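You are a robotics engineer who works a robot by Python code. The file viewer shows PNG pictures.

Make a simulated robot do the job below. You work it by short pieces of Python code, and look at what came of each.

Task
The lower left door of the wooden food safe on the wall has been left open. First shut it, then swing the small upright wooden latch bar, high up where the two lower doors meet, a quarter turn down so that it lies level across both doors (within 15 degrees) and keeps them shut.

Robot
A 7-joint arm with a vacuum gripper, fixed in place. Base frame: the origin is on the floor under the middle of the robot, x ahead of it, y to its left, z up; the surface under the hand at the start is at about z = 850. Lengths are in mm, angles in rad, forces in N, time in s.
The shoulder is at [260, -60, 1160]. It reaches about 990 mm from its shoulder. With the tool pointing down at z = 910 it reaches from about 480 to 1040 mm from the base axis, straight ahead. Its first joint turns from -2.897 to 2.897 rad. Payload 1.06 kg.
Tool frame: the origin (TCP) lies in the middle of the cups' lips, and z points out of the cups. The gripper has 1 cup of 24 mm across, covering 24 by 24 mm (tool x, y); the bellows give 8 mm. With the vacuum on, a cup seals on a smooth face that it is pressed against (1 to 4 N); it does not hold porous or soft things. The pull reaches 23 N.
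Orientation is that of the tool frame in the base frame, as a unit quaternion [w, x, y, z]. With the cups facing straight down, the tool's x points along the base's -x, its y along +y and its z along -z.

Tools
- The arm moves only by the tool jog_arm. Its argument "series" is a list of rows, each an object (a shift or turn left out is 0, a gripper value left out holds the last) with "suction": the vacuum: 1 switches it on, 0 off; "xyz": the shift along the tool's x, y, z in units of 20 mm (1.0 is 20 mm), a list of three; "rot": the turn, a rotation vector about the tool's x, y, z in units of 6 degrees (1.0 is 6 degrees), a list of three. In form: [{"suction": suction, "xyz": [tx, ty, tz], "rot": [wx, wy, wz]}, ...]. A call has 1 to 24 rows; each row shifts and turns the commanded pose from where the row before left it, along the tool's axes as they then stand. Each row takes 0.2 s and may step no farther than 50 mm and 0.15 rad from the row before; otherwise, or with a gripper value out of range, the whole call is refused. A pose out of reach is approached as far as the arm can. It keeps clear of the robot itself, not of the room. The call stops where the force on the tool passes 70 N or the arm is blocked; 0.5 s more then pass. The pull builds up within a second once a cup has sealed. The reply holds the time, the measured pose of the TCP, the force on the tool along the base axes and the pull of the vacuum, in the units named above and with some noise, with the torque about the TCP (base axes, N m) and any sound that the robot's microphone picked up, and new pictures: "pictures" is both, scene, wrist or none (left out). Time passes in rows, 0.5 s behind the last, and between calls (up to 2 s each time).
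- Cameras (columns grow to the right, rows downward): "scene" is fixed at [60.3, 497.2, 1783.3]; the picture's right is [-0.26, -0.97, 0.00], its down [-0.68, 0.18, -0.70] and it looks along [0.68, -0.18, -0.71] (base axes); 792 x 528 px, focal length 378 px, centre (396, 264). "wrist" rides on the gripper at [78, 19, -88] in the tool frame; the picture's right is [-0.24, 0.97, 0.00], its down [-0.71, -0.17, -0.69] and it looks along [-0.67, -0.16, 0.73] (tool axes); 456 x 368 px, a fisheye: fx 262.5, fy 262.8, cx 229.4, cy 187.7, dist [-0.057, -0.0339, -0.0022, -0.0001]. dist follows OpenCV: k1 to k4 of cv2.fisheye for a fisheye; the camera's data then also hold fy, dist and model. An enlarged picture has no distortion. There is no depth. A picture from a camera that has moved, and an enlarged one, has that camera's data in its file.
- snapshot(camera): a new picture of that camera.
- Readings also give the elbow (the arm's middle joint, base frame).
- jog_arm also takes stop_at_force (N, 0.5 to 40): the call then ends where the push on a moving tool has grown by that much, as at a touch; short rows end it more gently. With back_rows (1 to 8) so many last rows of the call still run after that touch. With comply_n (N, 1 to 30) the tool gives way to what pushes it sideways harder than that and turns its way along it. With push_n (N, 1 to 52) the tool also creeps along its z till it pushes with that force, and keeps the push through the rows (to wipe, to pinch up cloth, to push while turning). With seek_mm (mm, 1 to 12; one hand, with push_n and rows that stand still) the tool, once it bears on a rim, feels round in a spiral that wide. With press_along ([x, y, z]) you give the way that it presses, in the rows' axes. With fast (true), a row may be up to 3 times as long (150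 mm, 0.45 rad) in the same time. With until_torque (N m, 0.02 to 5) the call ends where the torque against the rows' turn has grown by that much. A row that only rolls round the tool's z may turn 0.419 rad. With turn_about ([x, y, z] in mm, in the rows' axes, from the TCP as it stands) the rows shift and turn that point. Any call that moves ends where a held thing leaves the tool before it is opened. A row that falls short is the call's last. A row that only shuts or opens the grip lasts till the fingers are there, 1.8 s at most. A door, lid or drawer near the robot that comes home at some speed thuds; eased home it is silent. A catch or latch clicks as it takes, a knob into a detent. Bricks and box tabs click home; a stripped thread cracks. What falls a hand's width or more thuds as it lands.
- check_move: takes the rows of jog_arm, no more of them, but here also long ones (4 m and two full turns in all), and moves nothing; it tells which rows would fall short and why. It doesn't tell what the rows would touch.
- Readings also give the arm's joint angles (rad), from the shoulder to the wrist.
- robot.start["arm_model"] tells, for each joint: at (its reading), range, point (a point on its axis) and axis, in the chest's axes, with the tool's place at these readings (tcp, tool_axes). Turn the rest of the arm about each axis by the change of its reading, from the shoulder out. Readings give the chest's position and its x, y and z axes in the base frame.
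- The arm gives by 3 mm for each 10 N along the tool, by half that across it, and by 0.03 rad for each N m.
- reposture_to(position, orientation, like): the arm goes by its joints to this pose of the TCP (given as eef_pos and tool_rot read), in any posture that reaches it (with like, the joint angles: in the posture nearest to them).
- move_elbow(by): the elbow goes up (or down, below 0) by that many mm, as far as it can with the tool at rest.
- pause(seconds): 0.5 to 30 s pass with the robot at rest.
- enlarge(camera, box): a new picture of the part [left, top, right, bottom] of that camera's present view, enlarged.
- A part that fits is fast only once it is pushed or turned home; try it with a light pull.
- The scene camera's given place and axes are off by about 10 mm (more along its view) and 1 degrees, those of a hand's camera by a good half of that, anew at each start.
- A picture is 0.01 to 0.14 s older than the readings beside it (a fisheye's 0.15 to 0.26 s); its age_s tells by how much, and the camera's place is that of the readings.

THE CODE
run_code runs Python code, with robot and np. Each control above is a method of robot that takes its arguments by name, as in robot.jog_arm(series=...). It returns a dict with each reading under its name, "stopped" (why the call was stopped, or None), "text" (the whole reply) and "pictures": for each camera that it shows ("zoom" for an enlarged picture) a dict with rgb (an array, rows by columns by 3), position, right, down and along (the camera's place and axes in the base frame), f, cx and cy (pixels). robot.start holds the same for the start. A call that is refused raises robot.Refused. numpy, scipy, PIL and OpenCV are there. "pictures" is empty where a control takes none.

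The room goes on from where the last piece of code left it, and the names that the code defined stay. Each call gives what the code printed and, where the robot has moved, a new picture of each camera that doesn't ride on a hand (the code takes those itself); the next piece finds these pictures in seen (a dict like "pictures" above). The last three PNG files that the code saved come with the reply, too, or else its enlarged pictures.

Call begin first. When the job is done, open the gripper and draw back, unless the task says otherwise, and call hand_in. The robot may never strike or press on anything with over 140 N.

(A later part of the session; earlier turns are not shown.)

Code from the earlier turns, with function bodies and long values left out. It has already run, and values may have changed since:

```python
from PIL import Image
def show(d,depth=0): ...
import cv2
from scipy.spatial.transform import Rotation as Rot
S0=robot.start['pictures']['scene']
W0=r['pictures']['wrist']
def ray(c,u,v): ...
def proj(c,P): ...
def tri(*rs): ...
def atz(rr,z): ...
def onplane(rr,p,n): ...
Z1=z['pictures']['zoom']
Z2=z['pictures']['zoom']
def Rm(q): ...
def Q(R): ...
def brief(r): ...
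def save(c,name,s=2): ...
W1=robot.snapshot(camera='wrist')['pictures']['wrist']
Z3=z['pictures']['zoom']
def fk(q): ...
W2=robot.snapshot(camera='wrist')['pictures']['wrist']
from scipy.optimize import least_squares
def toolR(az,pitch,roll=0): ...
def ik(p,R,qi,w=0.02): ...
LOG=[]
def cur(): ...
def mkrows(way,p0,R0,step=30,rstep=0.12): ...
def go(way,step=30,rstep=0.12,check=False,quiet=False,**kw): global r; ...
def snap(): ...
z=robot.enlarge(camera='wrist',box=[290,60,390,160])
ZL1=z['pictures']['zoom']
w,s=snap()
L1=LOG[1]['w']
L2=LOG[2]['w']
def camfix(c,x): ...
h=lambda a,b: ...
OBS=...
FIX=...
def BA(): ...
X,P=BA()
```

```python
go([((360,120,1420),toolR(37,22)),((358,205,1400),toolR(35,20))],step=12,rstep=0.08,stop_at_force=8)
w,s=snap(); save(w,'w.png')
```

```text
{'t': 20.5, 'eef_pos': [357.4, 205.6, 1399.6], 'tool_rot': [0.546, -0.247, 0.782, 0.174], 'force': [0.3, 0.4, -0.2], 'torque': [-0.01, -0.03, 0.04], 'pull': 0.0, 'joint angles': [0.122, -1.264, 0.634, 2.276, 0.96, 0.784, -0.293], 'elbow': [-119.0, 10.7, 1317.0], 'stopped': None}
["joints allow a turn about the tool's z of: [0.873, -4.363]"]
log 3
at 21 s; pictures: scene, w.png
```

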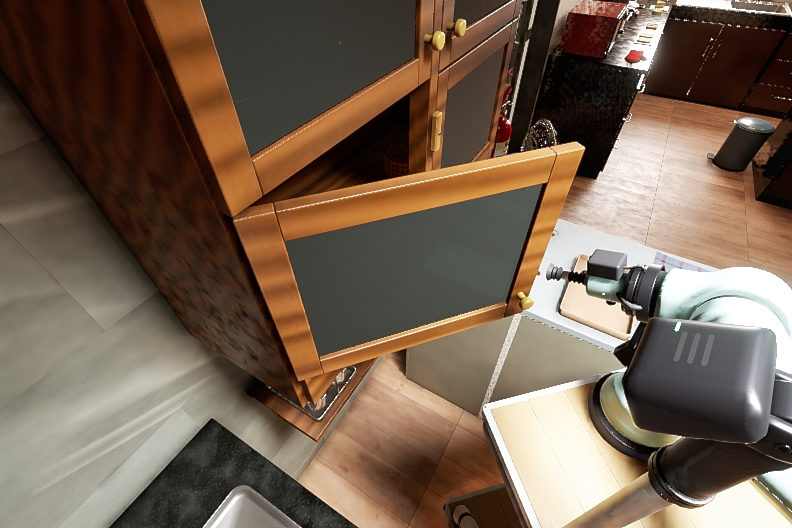

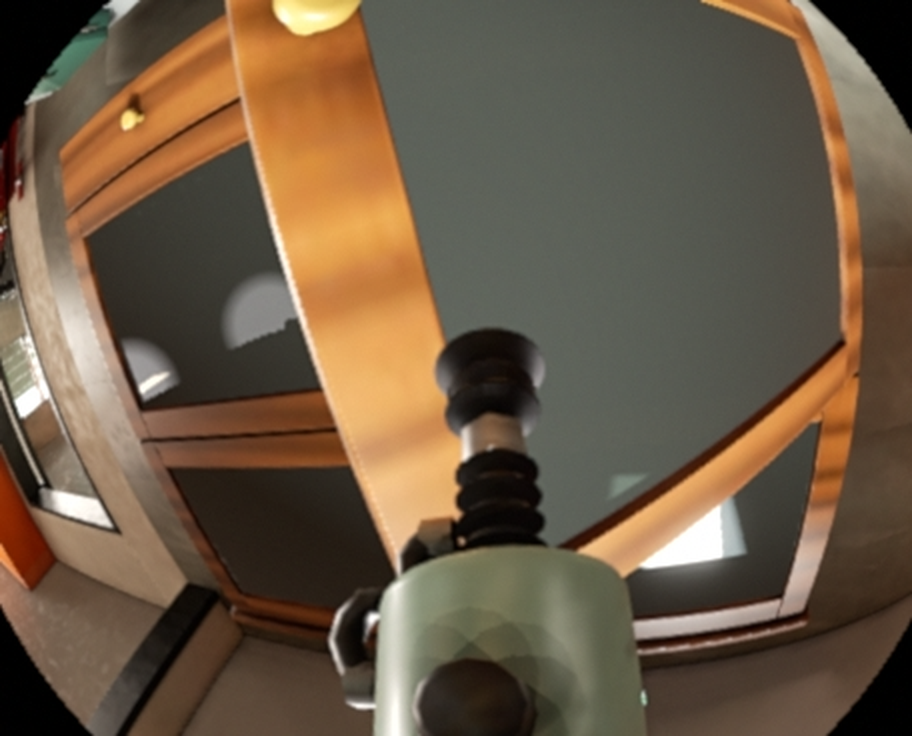

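```python
H=np.array([366.5,582.9,0])
def doorpt(a,rad,z,off=0):
    a=np.radians(a); u=np.array([np.cos(a),np.sin(a),0]); n=np.array([np.sin(a),-np.cos(a),0])
    return H+u*rad+n*off+np.array([0,0,z])
wf=camfix(w,X)
a0=-84.4; nn=doorpt(a0,0,0,1)-H
for uv in [(272,230),(400,180),(340,430),(440,335)]:
    print(uv,onplane(ray(wf,*h(*uv)),H,nn))
way=[(doorpt(a0,374,1400,12),toolR(35,20))]
for a in np.arange(-82,-69,2.):
    f=(a-a0)/40
    way.append((doorpt(a,374+5*f,1400,7*(1-f)),toolR(35+10.5*f,20*(1-f))))
go(way,check=True)
go(way,step=5,stop_at_force=8)
w,s=snap(); save(w,'w.png')
```

```text
(272, 230) [ 406.074  179.293 1354.702]
(400, 180) [ 402.118  219.639 1351.673]
(340, 430) [ 406.036  179.677 1419.098]
(440, 335) [ 402.155  219.261 1401.949]
9 every row is in reach
{'t': 25.8, 'eef_pos': [466.6, 220.5, 1399.6], 'tool_rot': [0.578, -0.253, 0.751, 0.195], 'force': [1.0, 0.1, -0.1], 'torque': [0.01, -0.01, -0.03], 'pull': 0.1, 'joint angles': [0.075, -0.878, 0.681, 2.29, 1.175, 0.37, -0.696], 'elbow': [-35.9, -13.1, 1448.1], 'stopped': None}
["joints allow a turn about the tool's z of: [3.316, -3.84]"]
{'t': 27.4, 'eef_pos': [490.4, 229.0, 1398.5], 'tool_rot': [0.59, -0.258, 0.738, 0.202], 'force': [0.4, -0.3, -0.1], 'torque': [0.02, -0.01, 0.03], 'pull': 0.1, 'joint angles': [-0.007, -0.738, 0.656, 2.279, 1.276, 0.23, -0.883], 'elbow': [8.0, -39.3, 1486.3], 'stopped': None}
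["joints allow a turn about the tool's z of: [4.014, -3.84]"]
log 4
at 27 s; pictures: scene, w.png
```

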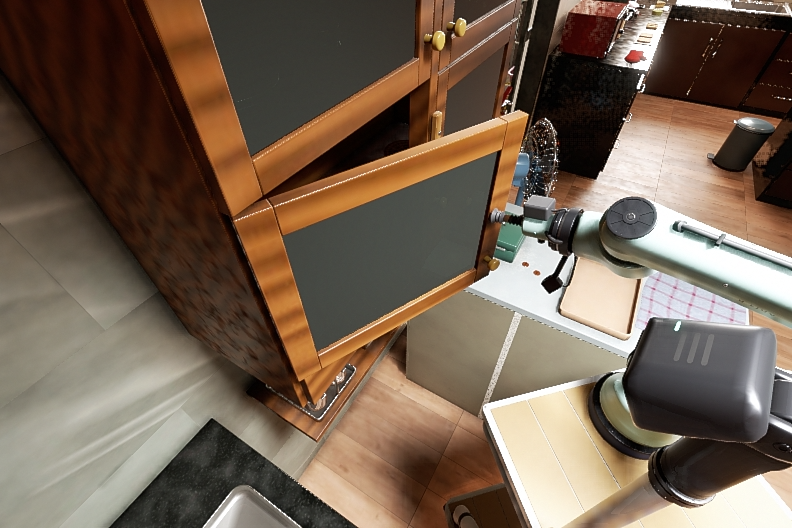

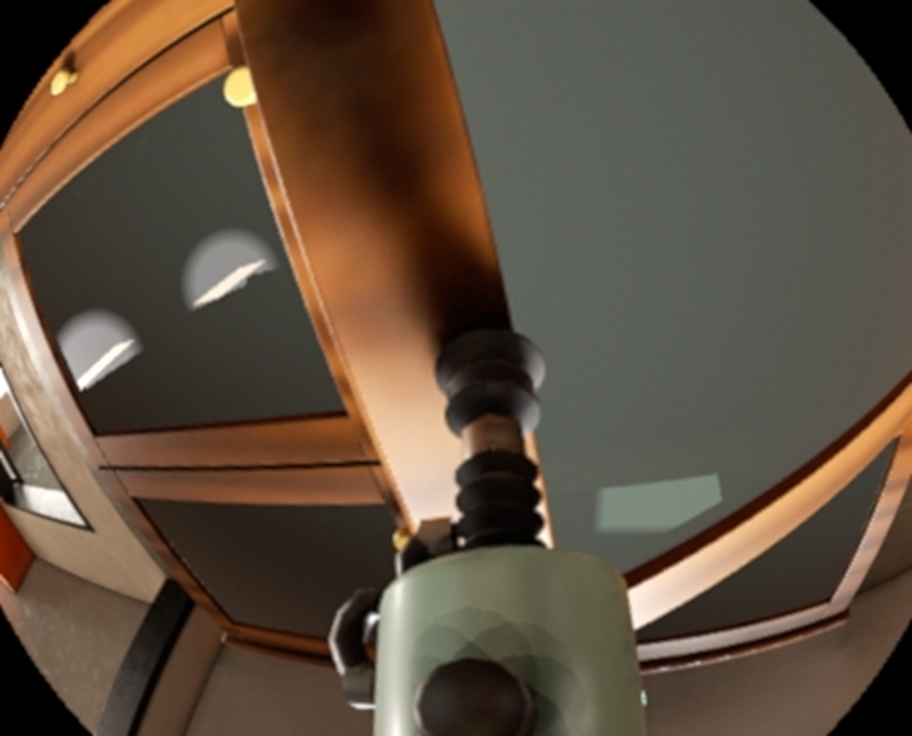

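```python
way=[]
for a in np.arange(-68,-47.9,2.):
    f=(a-a0)/40; g=min(1,(a+70)/12)
    way.append((doorpt(a,377+8*g,1400-8*g,7*(1-f)),toolR(35+10.5*f,20*(1-f))))
go(way,check=True)
go(way,step=5,stop_at_force=6)
w,s=snap(); save(w,'w.png')
```

```text
11 every row is in reach
{'t': 32.6, 'eef_pos': [592.1, 269.4, 1392.8], 'tool_rot': [0.627, -0.271, 0.686, 0.251], 'force': [-0.3, 0.3, 0.2], 'torque': [0.01, 0.01, -0.03], 'pull': 0.1, 'joint angles': [-1.0, -0.253, 0.007, 2.269, 0.639, -0.433, -0.567], 'elbow': [223.2, -113.8, 1571.1], 'stopped': None}
["joints allow a turn about the tool's z of: [5.061, -3.84]"]
{'t': 34.9, 'eef_pos': [625.4, 296.1, 1393.2], 'tool_rot': [0.643, -0.272, 0.665, 0.264], 'force': [0.4, 0.5, -0.5], 'torque': [-0.03, 0.01, 0.0], 'pull': 0.2, 'joint angles': [-1.066, -0.138, -0.084, 2.238, 0.408, -0.538, -0.361], 'elbow': [253.1, -80.5, 1576.0], 'stopped': None}
["joints allow a turn about the tool's z of: [5.061, -2.793]"]
log 5
at 35 s; pictures: scene, w.png
```

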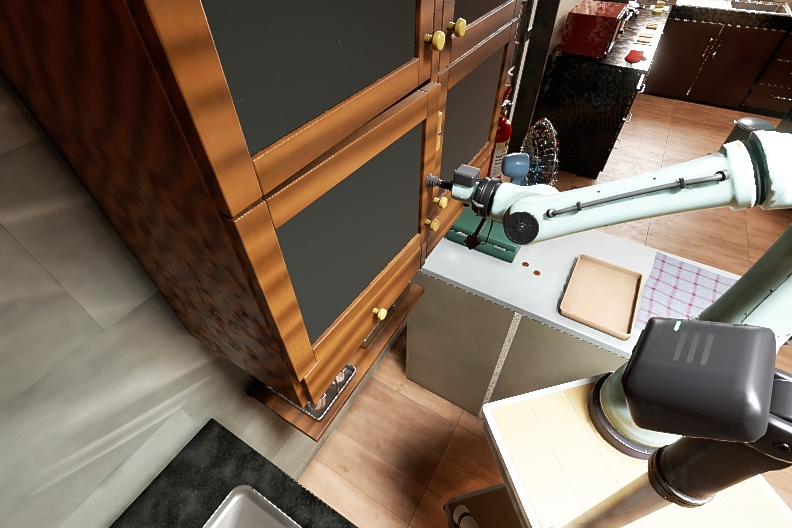

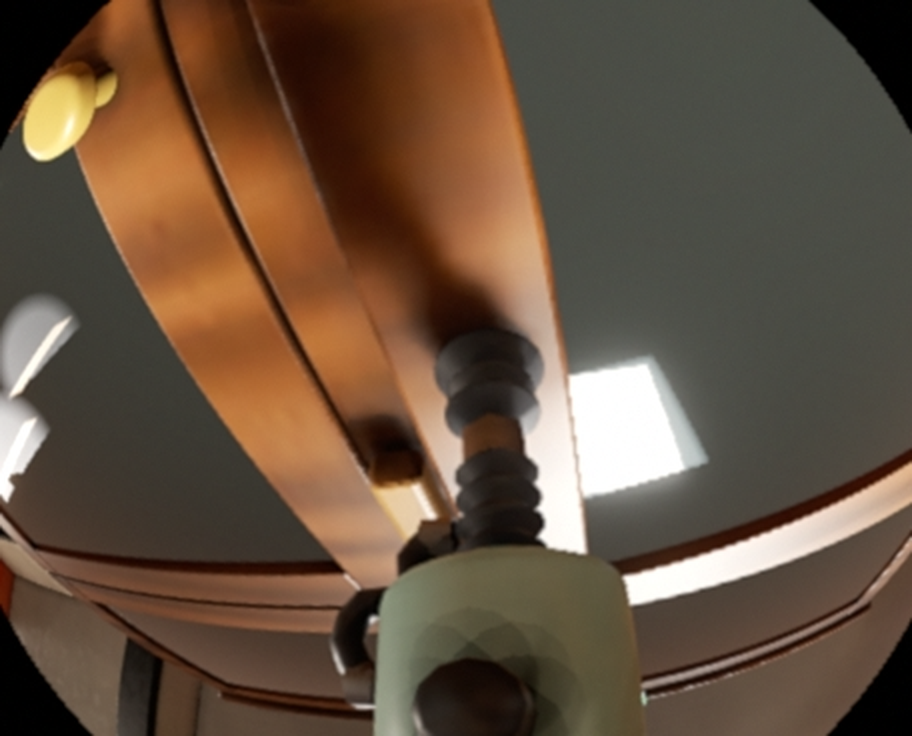

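```python
RN=toolR(45.5,0); NIN=RN[:,2]; 
p,_=cur()
go([(p+NIN*6,RN),(p+NIN*36,RN)],step=1.6,stop_at_force=5)
r=robot.pause(seconds=0.6); brief(r)
w,s=snap(); save(w,'w.png')
z=robot.enlarge(camera='scene',box=[380,50,500,250]); save(z['pictures']['zoom'],'a.png',1.5)
```

```text
{'t': 39.3, 'eef_pos': [642.9, 314.9, 1393.3], 'tool_rot': [0.65, -0.274, 0.652, 0.279], 'force': [-2.2, -3.7, -0.2], 'torque': [0.01, -0.04, -0.06], 'pull': 0.2, 'joint angles': [-1.077, -0.07, -0.113, 2.21, 0.291, -0.59, -0.244], 'elbow': [269.7, -53.7, 1571.8], 'stopped': "stopped in row 19: the force on the tool changed by as much as was asked; the commanded pose now lies on the row's line, as far along as the tool got"}
["joints allow a turn about the tool's z of: [3.316, -2.793]", "stopped in row 19: the force on the tool changed by as much as was asked; the commanded pose now lies on the row's line, as far along as the tool got"]
{'t': 39.9, 'eef_pos': [642.9, 314.9, 1393.3], 'tool_rot': [0.65, -0.275, 0.652, 0.278], 'force': [-3.6, -2.7, -1.3], 'torque': [0.02, -0.04, -0.01], 'pull': 0.0, 'joint angles': [-1.077, -0.07, -0.113, 2.21, 0.291, -0.59, -0.246], 'elbow': [269.7, -53.7, 1571.8], 'stopped': None}
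['mean force: [-3.29, -2.99, -0.88]']
log 6
at 40 s; pictures: scene, w.png, a.png
```

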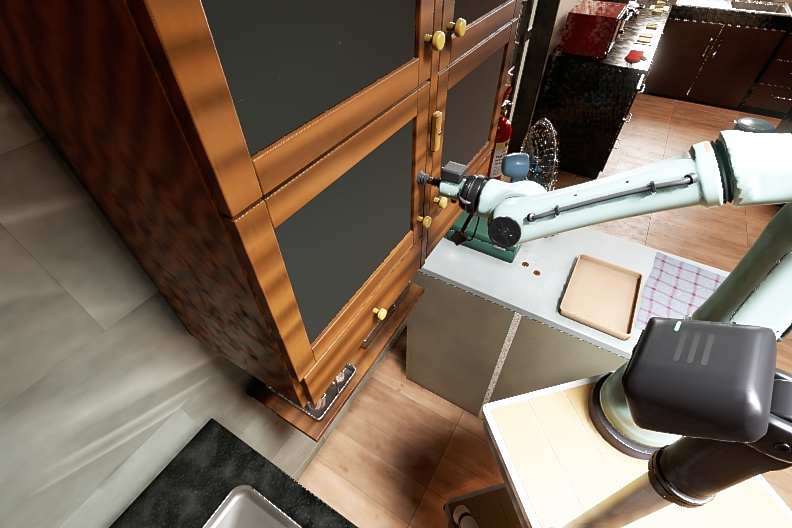

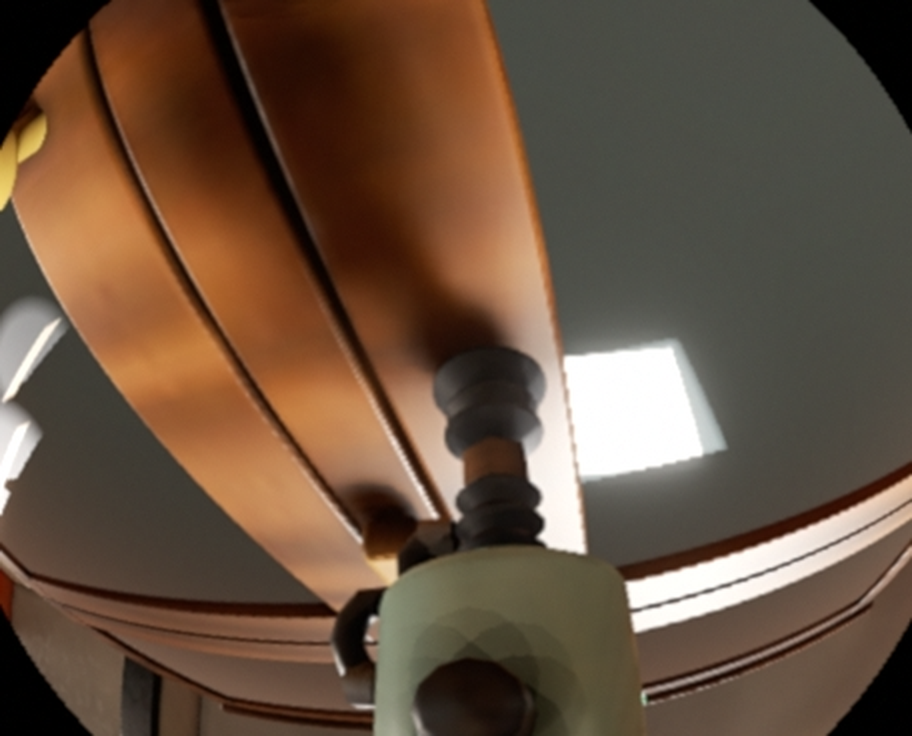

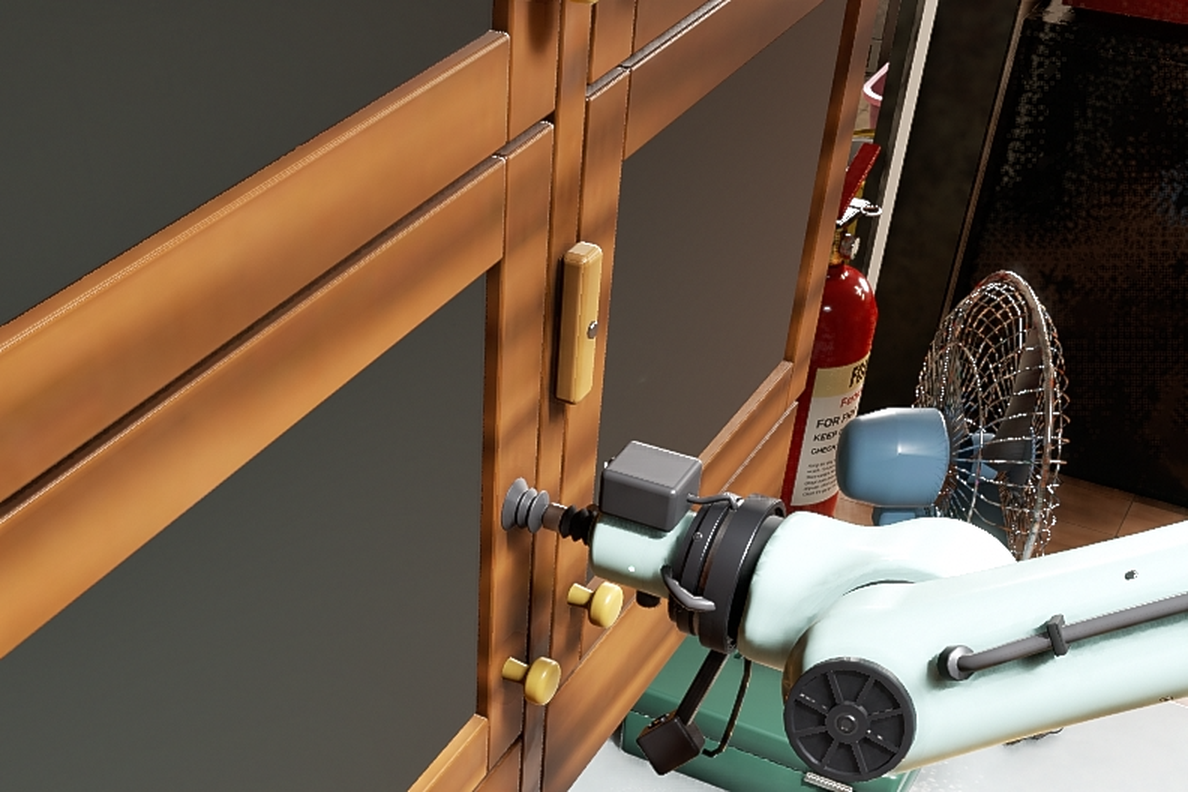

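```python
PD,_=cur()
go([(PD-NIN*14,RN)],step=2)
go([(PD-NIN*70,RN)],step=8)
z=robot.enlarge(camera='scene',box=[380,50,500,250]); save(z['pictures']['zoom'],'a.png',1.5)
w,s=snap(); save(w,'w.png')
```

```text
{'t': 41.5, 'eef_pos': [633.6, 305.4, 1393.5], 'tool_rot': [0.654, -0.272, 0.651, 0.274], 'force': [-0.6, -0.9, 0.1], 'torque': [-0.01, -0.01, 0.01], 'pull': 0.1, 'joint angles': [-1.075, -0.099, -0.101, 2.236, 0.326, -0.597, -0.284], 'elbow': [260.9, -63.3, 1576.4], 'stopped': None}
["joints allow a turn about the tool's z of: [5.061, -2.793]"]
{'t': 43.6, 'eef_pos': [593.4, 264.8, 1393.1], 'tool_rot': [0.651, -0.275, 0.653, 0.271], 'force': [0.3, -0.3, 0.8], 'torque': [-0.03, 0.0, 0.0], 'pull': 0.1, 'joint angles': [-1.056, -0.25, -0.049, 2.351, 0.41, -0.569, -0.367], 'elbow': [230.4, -114.3, 1569.1], 'stopped': None}
["joints allow a turn about the tool's z of: [5.061, -3.84]"]
log 7
at 44 s; pictures: scene, a.png, w.png
```

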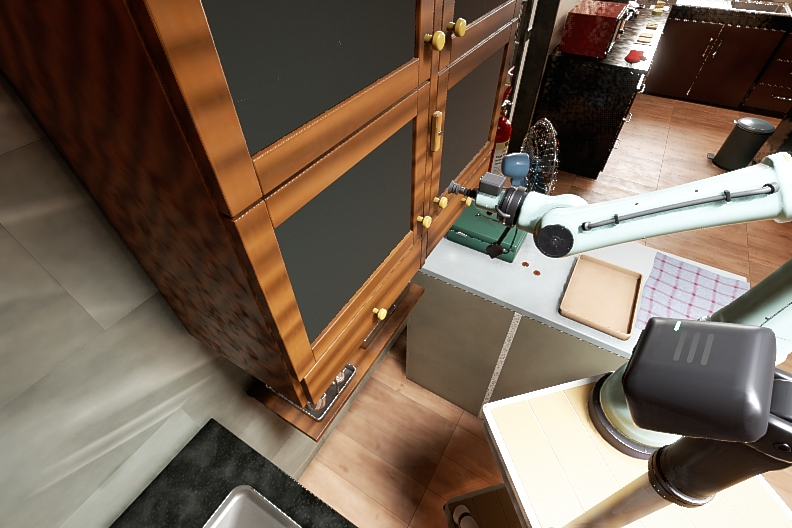

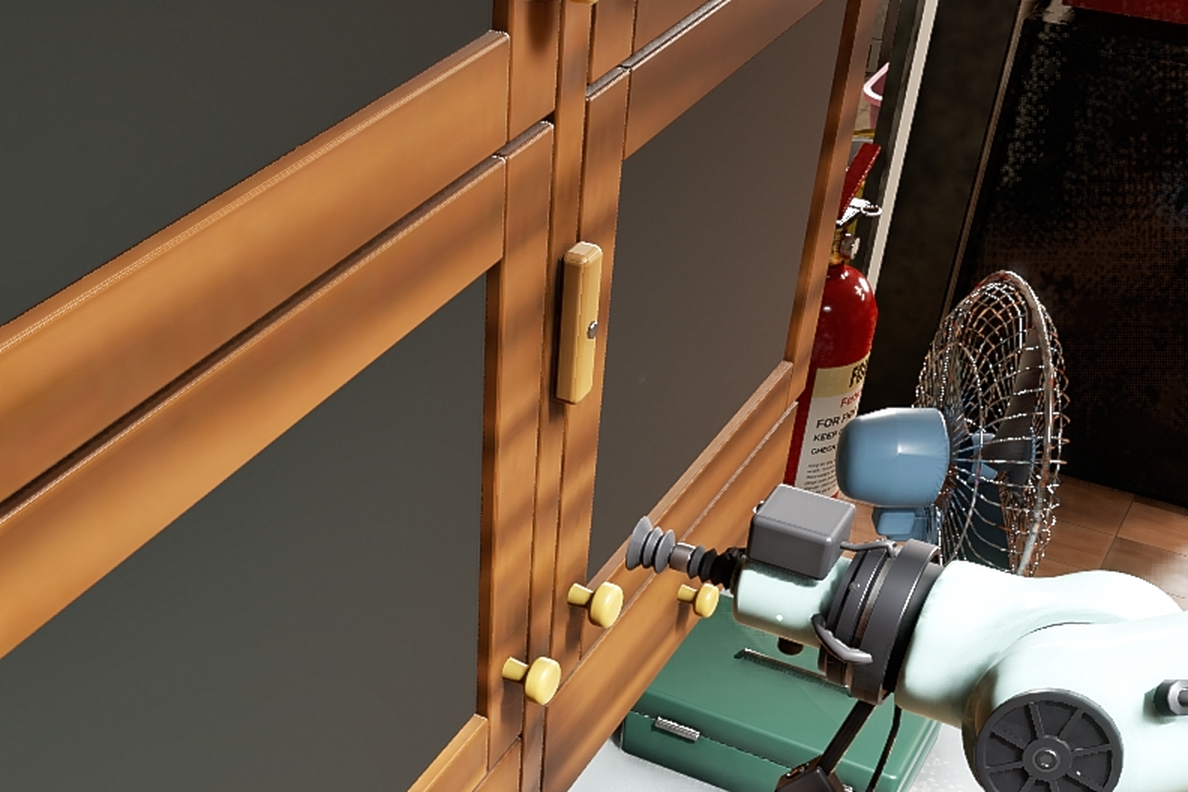

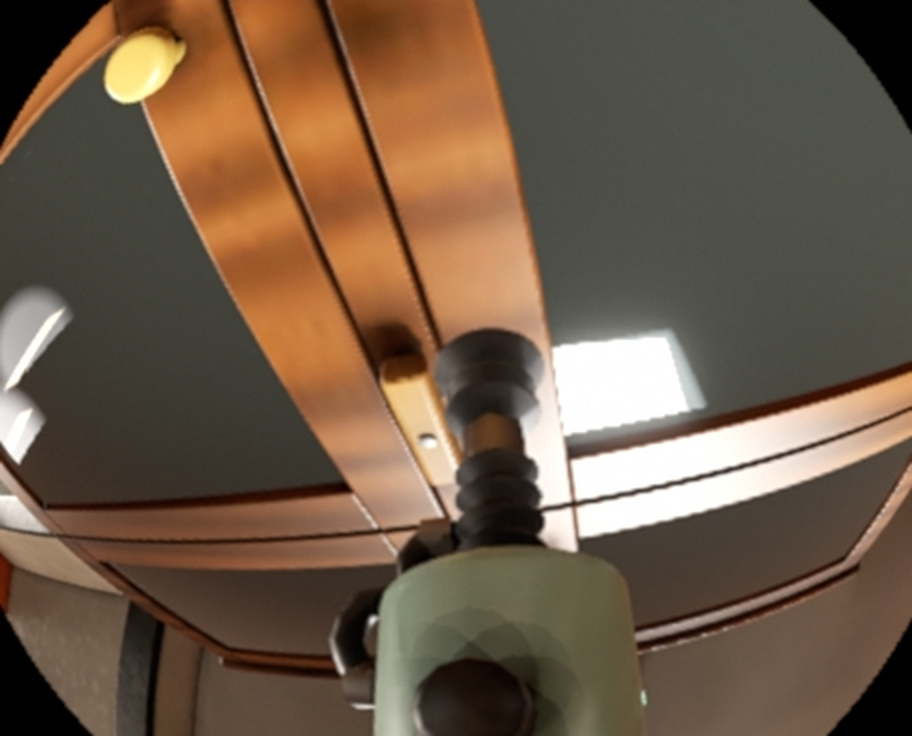

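```python
U=np.array([np.cos(np.radians(-44.5)),np.sin(np.radians(-44.5)),0]); V=np.array([0,0,1.])
O=P['screw'].copy(); O+=NIN*((PD-NIN*6-O)@NIN)
print(O,(P['screw']-O)@NIN)
def C(u,v,d): return O+U*u+V*v-NIN*d
def toC(p): q=np.array(p)-O; return np.array([q@U,q@V,-q@NIN])
def zoomat(Pt,half=60,cam='wrist'):
    c=camfix(robot.snapshot(camera=cam)['pictures'][cam],X); uv=proj(c,Pt)
    Hh,Ww=c['rgb'].shape[:2]
    box=[int(max(0,uv[0]-half)),int(max(0,uv[1]-half)),int(min(Ww,uv[0]+half)),int(min(Hh,uv[1]+half))]
    return robot.enlarge(camera=cam,box=box)['pictures']['zoom']
go([(C(-25,35,60),RN)],step=12)
ZA=zoomat(C(0,0,15),70); save(ZA,'a.png',2); rA=r
go([(C(45,35,60),RN)],step=12)
ZB=zoomat(C(0,0,15),70); save(ZB,'b.png',2); rB=r
ZS=robot.enlarge(camera='scene',box=[405,98,471,164])['pictures']['zoom']; save(ZS,'c.png',1.5)
```

```text
[ 663.725  286.023 1464.343] -14.312390489021073
{'t': 45.9, 'eef_pos': [603.9, 260.1, 1499.2], 'tool_rot': [0.653, -0.271, 0.652, 0.274], 'force': [0.2, 0.0, -0.1], 'torque': [-0.02, -0.02, 0.03], 'pull': 0.1, 'joint angles': [-0.845, -0.325, 0.068, 2.086, 0.559, -0.223, -0.524], 'elbow': [194.3, -129.6, 1564.0], 'stopped': None}
["joints allow a turn about the tool's z of: [5.236, -4.189]"]
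{'t': 48.1, 'eef_pos': [652.7, 213.1, 1499.1], 'tool_rot': [0.65, -0.274, 0.654, 0.272], 'force': [-0.4, 0.9, -0.4], 'torque': [-0.01, 0.03, -0.02], 'pull': 0.1, 'joint angles': [-1.145, -0.346, -0.316, 2.107, 0.264, -0.213, -0.363], 'elbow': [230.9, -157.9, 1562.8], 'stopped': None}
["joints allow a turn about the tool's z of: [5.411, -4.189]"]
at 48 s; pictures: scene, a.png, b.png, c.png
```

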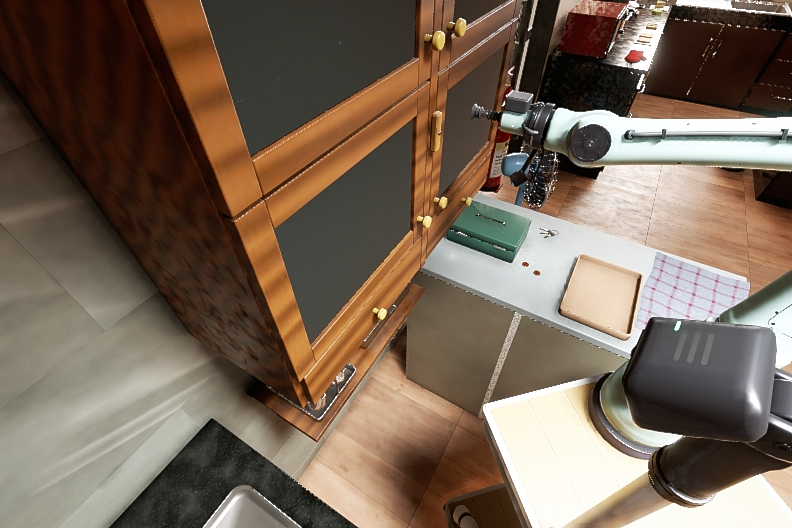

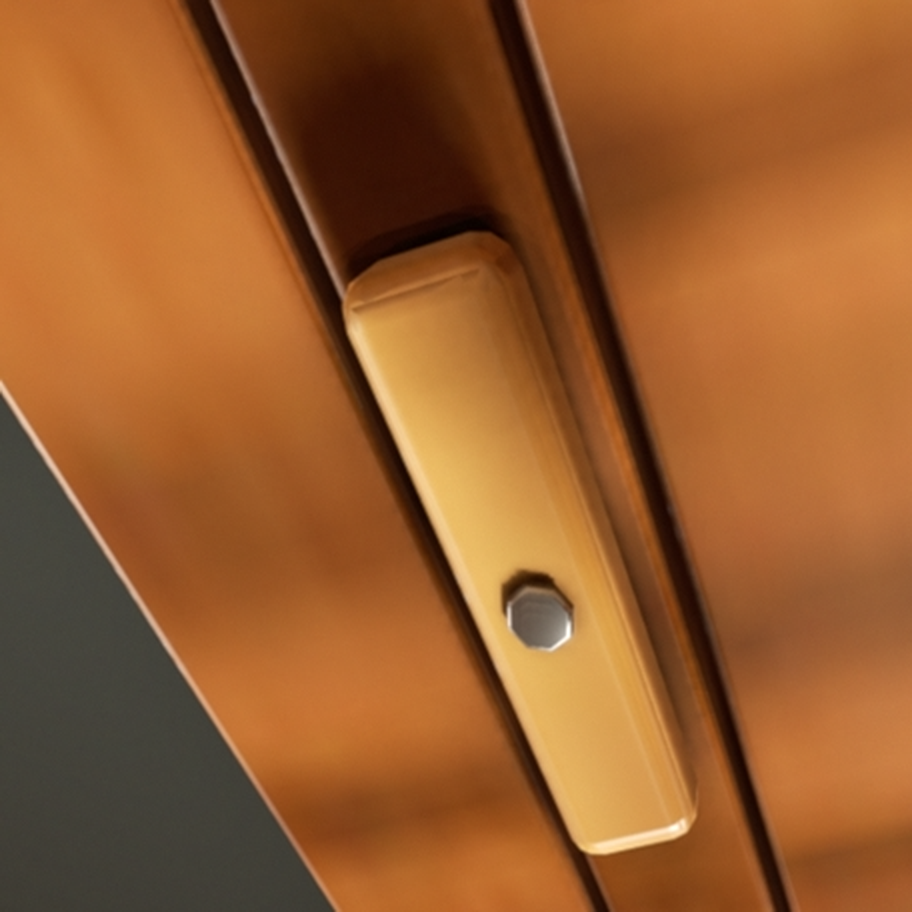

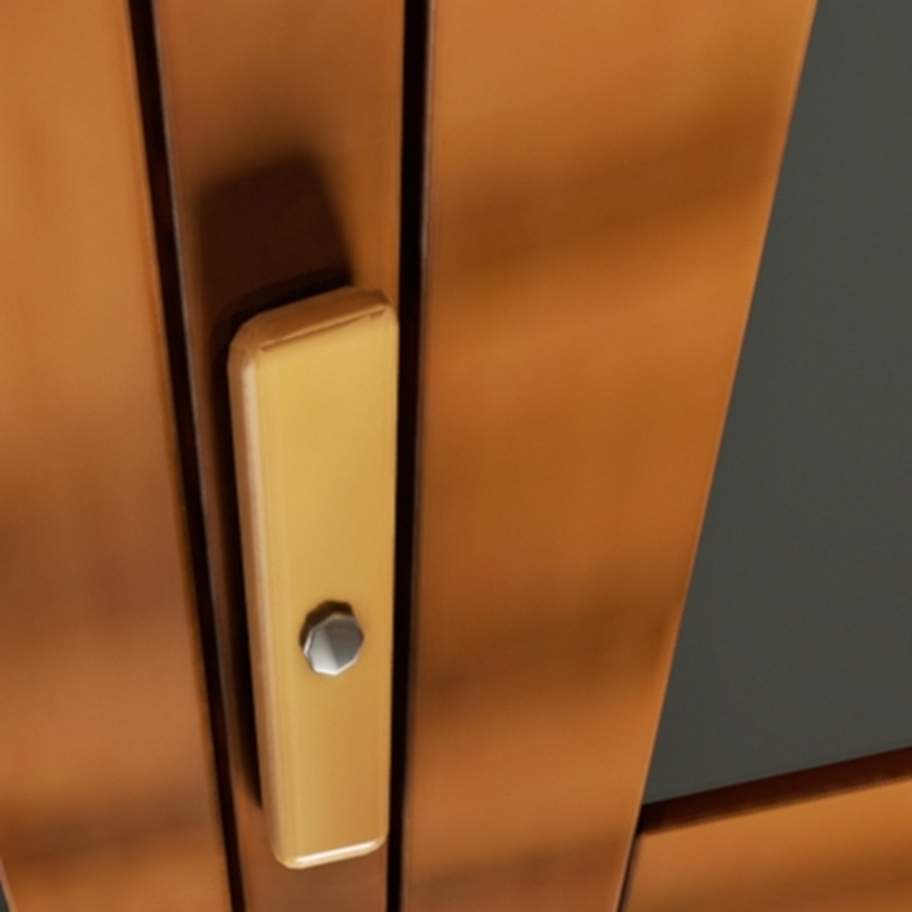

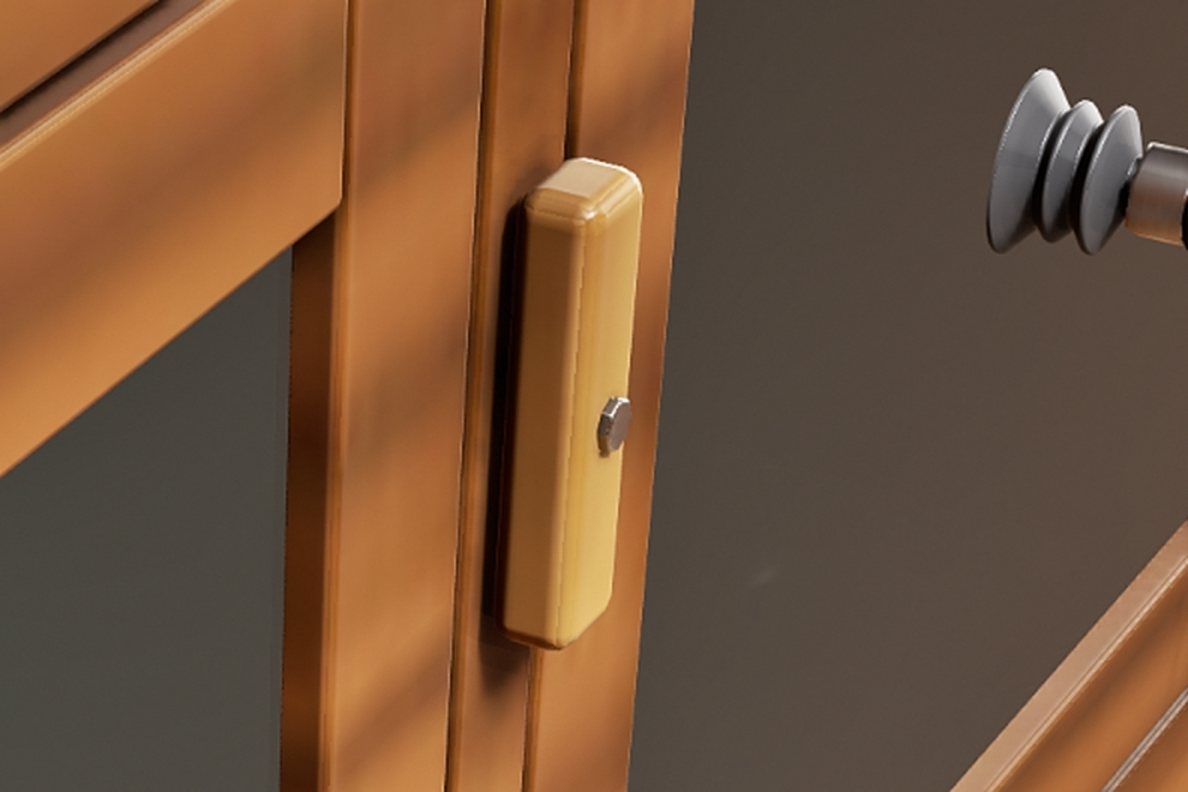

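```python
OBS['screw']+= [(ZA,h(540,621)),(ZB,h(334,646)),(ZS,(617/1.5,425/1.5))]
OBS['lat_bot']=[(ZA,h(420,292)),(ZB,h(322,333)),(ZL1,h(337,397)),(ZS,(590/1.5,628/1.5))]
OBS['lat_top']=[(ZA,h(636,840)),(ZB,h(333,858)),(ZL1,h(358,678)),(ZS,(611/1.5,195/1.5))]
OBS['LpaneTR']=[(ZB,h(637,832)),(ZS,(340/1.5,208/1.5))]
FIX+=[(ZS,(1018/1.5,160/1.5),rB['eef_pos']),(S0,(551,272),LOG[3]['r']['eef_pos']),(S0,(450,186),LOG[7]['r']['eef_pos'])]
X,P=BA()
for n in ['screw','lat_bot','lat_top','LpaneTR','paneTL','kUL','kUR','kLR','ULcorner','RDtopL','hingetop','paneBR']: print(n,toC(P[n]))
fp=C(0,0,toC(P['screw'])[2]-2)
for c,uvs in [(ZA,[(346,325),(570,830),(520,290),(695,810)]),(ZB,[(243,370),(280,850),(398,340),(388,840)])]:
    print([toC(onplane(ray(camfix(c,X),*h(*uv)),fp,NIN)).round(1) for uv in uvs])
print('tcp seen',proj(camfix(LOG[7]['w'],X),LOG[7]['r']['eef_pos'])*2)
```

```text
[-0.014 -0.007 -0.01  -4.73  -2.837  4.898 -0.002 -0.002  0.016 -6.801 -2.342 -2.07 ] 20.38926699791579
screw [ 649.2  271.  1465.9] [1.5 1.4 2.2 0.8 0.7 0.6]
dtop_o [ 405.5  185.9 1559.4] [1.4 0.8 1.8]
dtop_i [ 421.7  185.7 1558.5] [1.2 1.1 2. ]
kUL [ 621.4  294.1 1620.8] [1.1 0.8 0.8]
kUR [ 675.1  241.  1620.2] [0.9 0.9]
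kLR [ 663.8  236.  1296.1] [2.9 2.5 0.8]
kDr [ 798.4  124.2 1181.5] [1.5 5.3 4.7 0.8]
paneBR [ 945.    24.2 1267.2] [1.7 2.9 3.1 1. ]
paneTL [ 703.8  244.8 1515.3] [2.1 0.4 1.8]
dbot_o [ 406.5  178.7 1236. ] [1.4 7.6 7.1]
dpane [ 400.2  223.4 1518.7] [0.4 0.4]
ULcorner [ 654.2  296.3 1558.4] [1.4 1.2 2.4]
hingetop [ 366.4  576.8 1561. ] [0.6 0.6]
RDtopL [ 675.5  273.5 1555.8] [1.  0.9 0.8]
cabBR [ 960.6   -1.5 1124.1] [0.4 1.2 1.6 1.1]
lat_bot [ 650.7  273.1 1433.4] [0.8 0.4 1.3 0.7]
lat_top [ 652.   273.3 1499.5] [0.3 0.7 0.5 0.5]
LpaneTR [ 623.3  323.  1517.3] [0.6 0.6]
screw [ 0.162  1.566 20.856]
lat_bot [ -0.29  -30.984  18.341]
lat_top [ 0.587 35.141 17.296]
LpaneTR [-54.777  52.958   1.963]
paneTL [57.437 50.999  1.298]
kUL [-35.789 156.444  23.912]
kUR [ 39.672 155.887  24.121]
kLR [  35.075 -168.289   35.622]
ULcorner [-13.999  94.097  -0.635]
RDtopL [17.187 91.427  0.727]
hingetop [-415.88    96.647    1.011]
paneBR [ 384.09  -197.101  -10.409]
[array([  7.8, -30. ,  18.9]), array([ 8.2, 30.3, 18.9]), array([ -9.9, -28.5,  18.9]), array([-8.8, 31.6, 18.9])]
[array([  8.5, -30.2,  18.9]), array([ 8.7, 30.8, 18.9]), array([ -8.3, -28.5,  18.9]), array([-7.7, 33.3, 18.9])]
tcp seen [479.151 370.069]
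at 48 s; pictures: none, as the robot has not moved
```

```python
PV=np.array([0.2,1.5])
go([(C(28,27.5,32),RN)],step=8)
go([(C(28,27.5,8.5),RN)],step=2.5,stop_at_force=3)
print(toC(r['eef_pos']))
w,s=snap(); save(w,'w.png')
ZS1=robot.enlarge(camera='scene',box=[405,90,481,166])['pictures']['zoom']; save(ZS1,'c.png',1.5)
```

```text
{'t': 49.6, 'eef_pos': [660.8, 243.6, 1492.1], 'tool_rot': [0.654, -0.274, 0.65, 0.273], 'force': [0.4, 0.2, 0.4], 'torque': [-0.01, 0.02, 0.0], 'pull': 0.0, 'joint angles': [-1.218, -0.276, -0.354, 2.073, 0.316, -0.269, -0.405], 'elbow': [245.8, -138.2, 1569.5], 'stopped': None}
["joints allow a turn about the tool's z of: [5.236, -4.014]"]
{'t': 51.9, 'eef_pos': [678.8, 261.0, 1491.7], 'tool_rot': [0.651, -0.271, 0.654, 0.274], 'force': [0.3, 0.0, -0.3], 'torque': [-0.01, 0.01, 0.03], 'pull': 0.0, 'joint angles': [-1.276, -0.216, -0.421, 2.028, 0.264, -0.274, -0.339], 'elbow': [260.3, -117.6, 1573.9], 'stopped': None}
["joints allow a turn about the tool's z of: [5.236, -4.014]"]
[28.292 27.357  7.282]
log 8
at 52 s; pictures: scene, w.png, c.png
```

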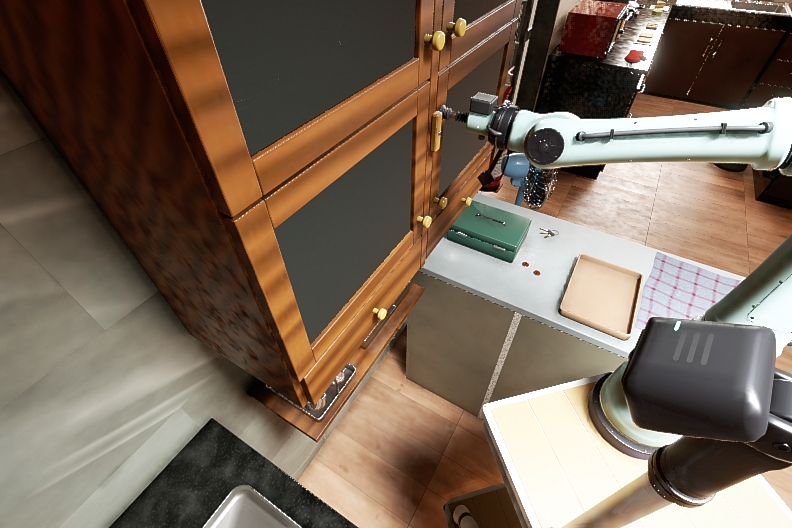

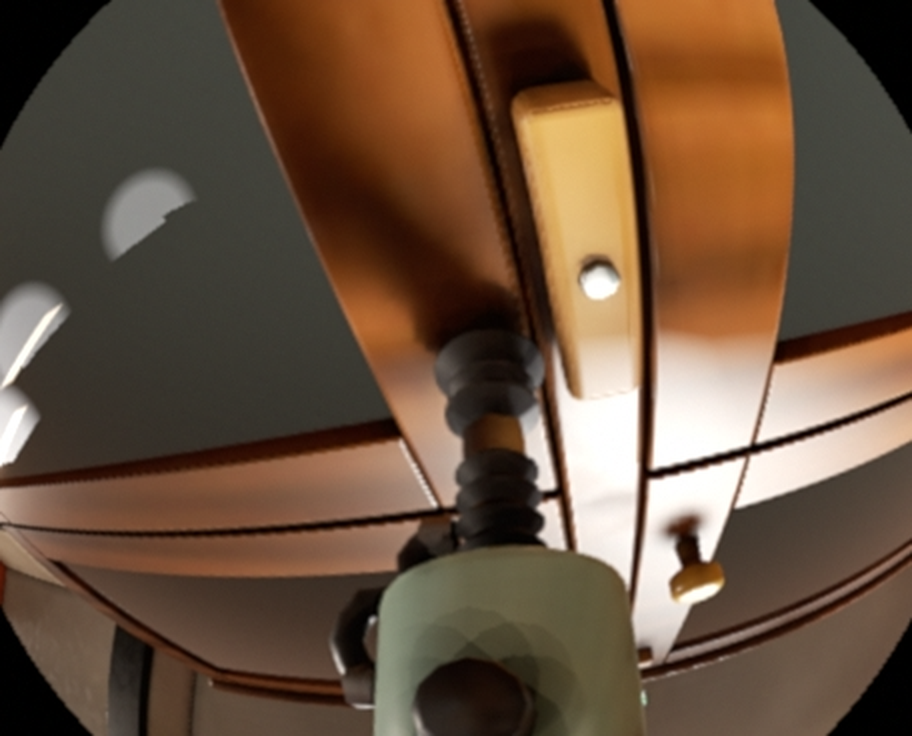

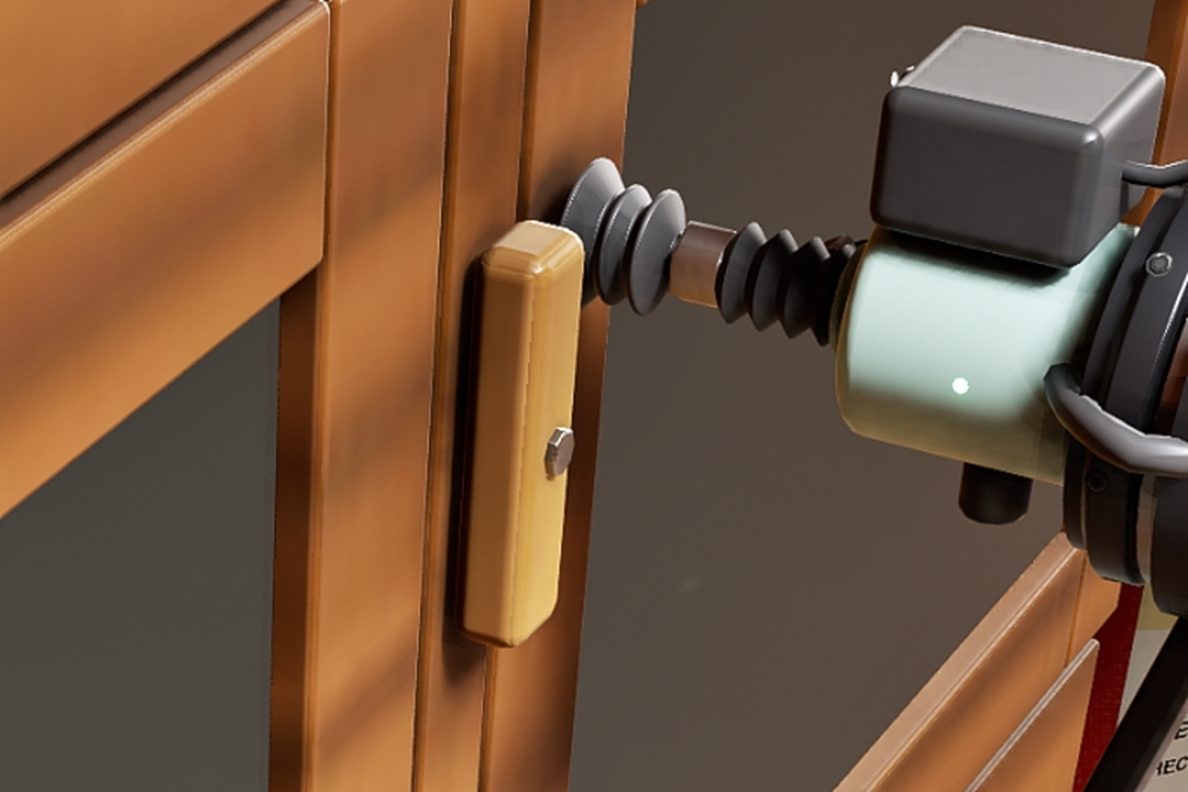

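```python
def arc(th,s_=25,w_=20.5,d=8):
    t=np.radians(th); c=PV+s_*np.array([-np.sin(t),np.cos(t)])+w_*np.array([np.cos(t),np.sin(t)])
    return C(c[0],c[1],d)
go([(arc(t),RN) for t in (0,5,10,15,20,25)],step=1.5,stop_at_force=5)
print(toC(r['eef_pos']))
w,s=snap(); save(w,'w.png')
ZS1=robot.enlarge(camera='scene',box=[405,90,481,166])['pictures']['zoom']; save(ZS1,'c.png',1.5)
```

```text
{'t': 55.5, 'eef_pos': [663.4, 274.4, 1498.0], 'tool_rot': [0.652, -0.276, 0.65, 0.275], 'force': [0.1, -0.5, 0.2], 'torque': [0.01, 0.0, 0.01], 'pull': 0.1, 'joint angles': [-1.201, -0.211, -0.316, 2.009, 0.356, -0.262, -0.414], 'elbow': [254.7, -110.9, 1571.3], 'stopped': None}
["joints allow a turn about the tool's z of: [5.236, -4.014]"]
[ 7.915 33.657  8.518]
log 9
at 56 s; pictures: scene, w.png, c.png
```

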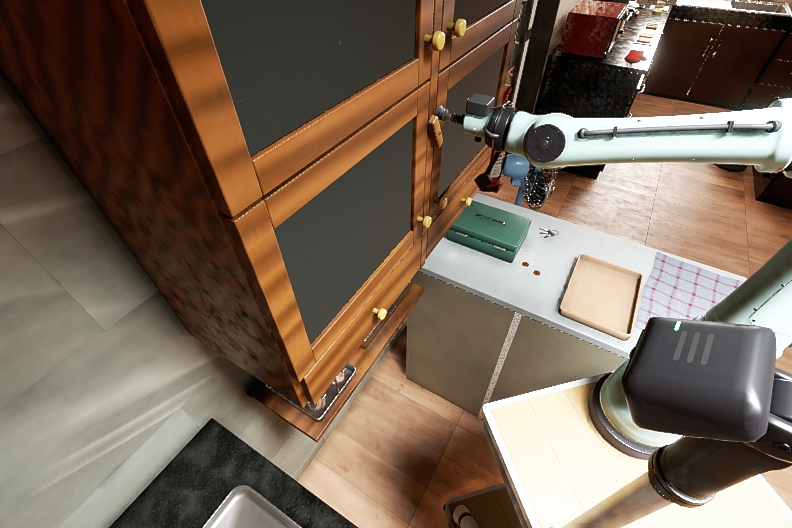

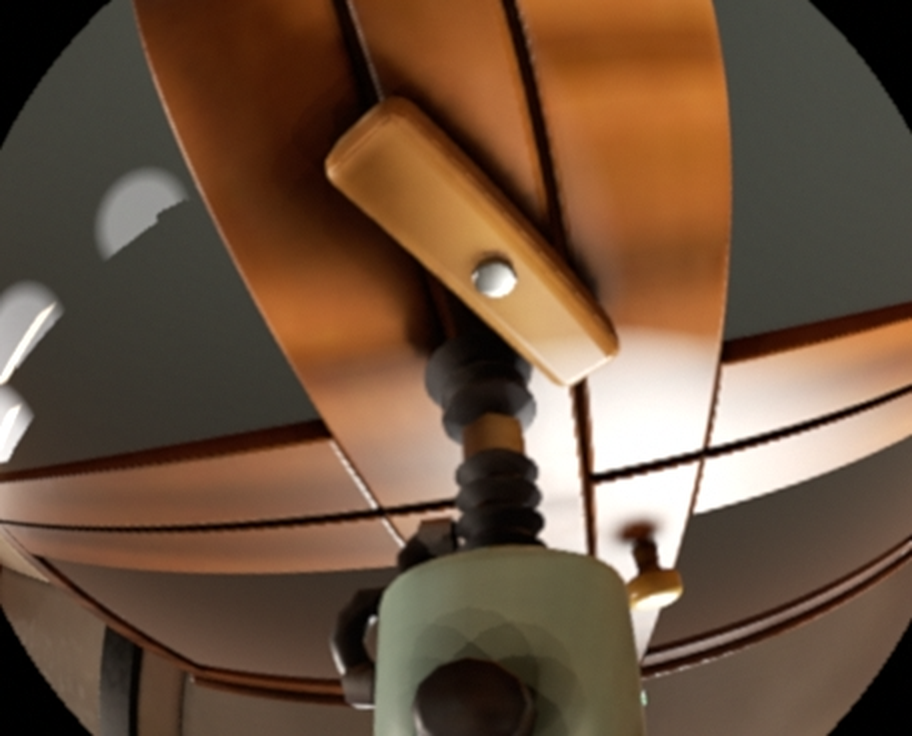

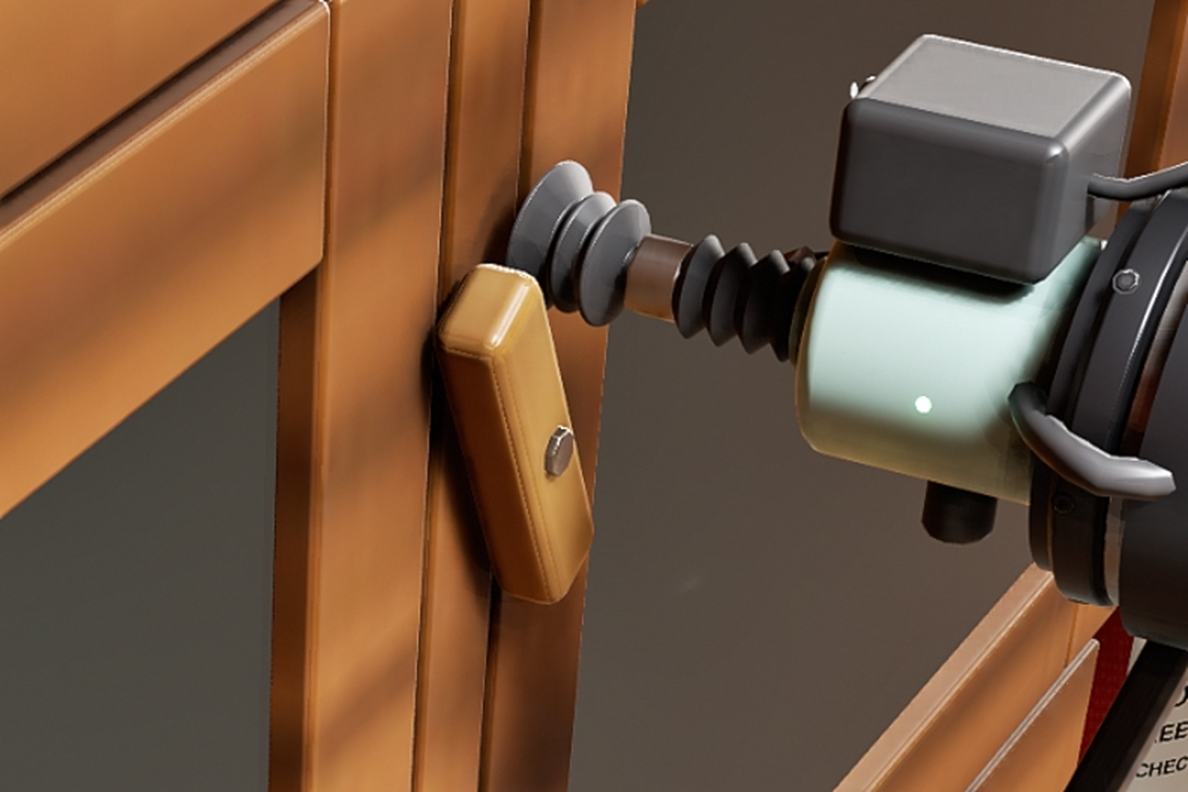

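```python
go([(arc(t),RN) for t in range(30,81,5)],step=1.5,stop_at_force=5)
print(toC(r['eef_pos']))
w,s=snap(); save(w,'w.png')
def rect(c,name,half=70,sc=6,d=18):
    cf=camfix(c,X); n=2*half*sc
    uu,vv=np.meshgrid((np.arange(n)-n/2)/sc,-(np.arange(n)-n/2)/sc)
    q=(O+uu[...,None]*U+vv[...,None]*V-NIN*d)-cf['position']
    l=np.stack([q@cf['right'],q@cf['down'],q@cf['along']],-1)
    if c.get('model')=='fisheye':
        rr=np.hypot(l[...,0],l[...,1]); th=np.arctan2(rr,l[...,2]); k=c['dist']
        td=th*(1+k[0]*th**2+k[1]*th**4+k[2]*th**6+k[3]*th**8)
        mx=c['cx']+c['f']*td*l[...,0]/rr; my=c['cy']+c['fy']*td*l[...,1]/rr
    else:
        mx=c['cx']+c['f']*l[...,0]/l[...,2]; my=c['cy']+c['f']*l[...,1]/l[...,2]
    im=cv2.remap(c['rgb'],mx.astype('f4'),my.astype('f4'),cv2.INTER_CUBIC)
    Image.fromarray(im).save(name); return im
rect(w,'r.png');
```

```text
{'t': 60.4, 'eef_pos': [642.9, 295.0, 1489.8], 'tool_rot': [0.653, -0.274, 0.651, 0.272], 'force': [0.0, -0.1, 0.0], 'torque': [0.01, 0.01, -0.04], 'pull': 0.1, 'joint angles': [-1.086, -0.194, -0.154, 2.002, 0.529, -0.283, -0.546], 'elbow': [244.5, -100.8, 1571.1], 'stopped': None}
["joints allow a turn about the tool's z of: [5.061, -4.014]"]
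[-21.145  25.457   8.194]
log 10
at 60 s; pictures: scene, w.png, r.png
```

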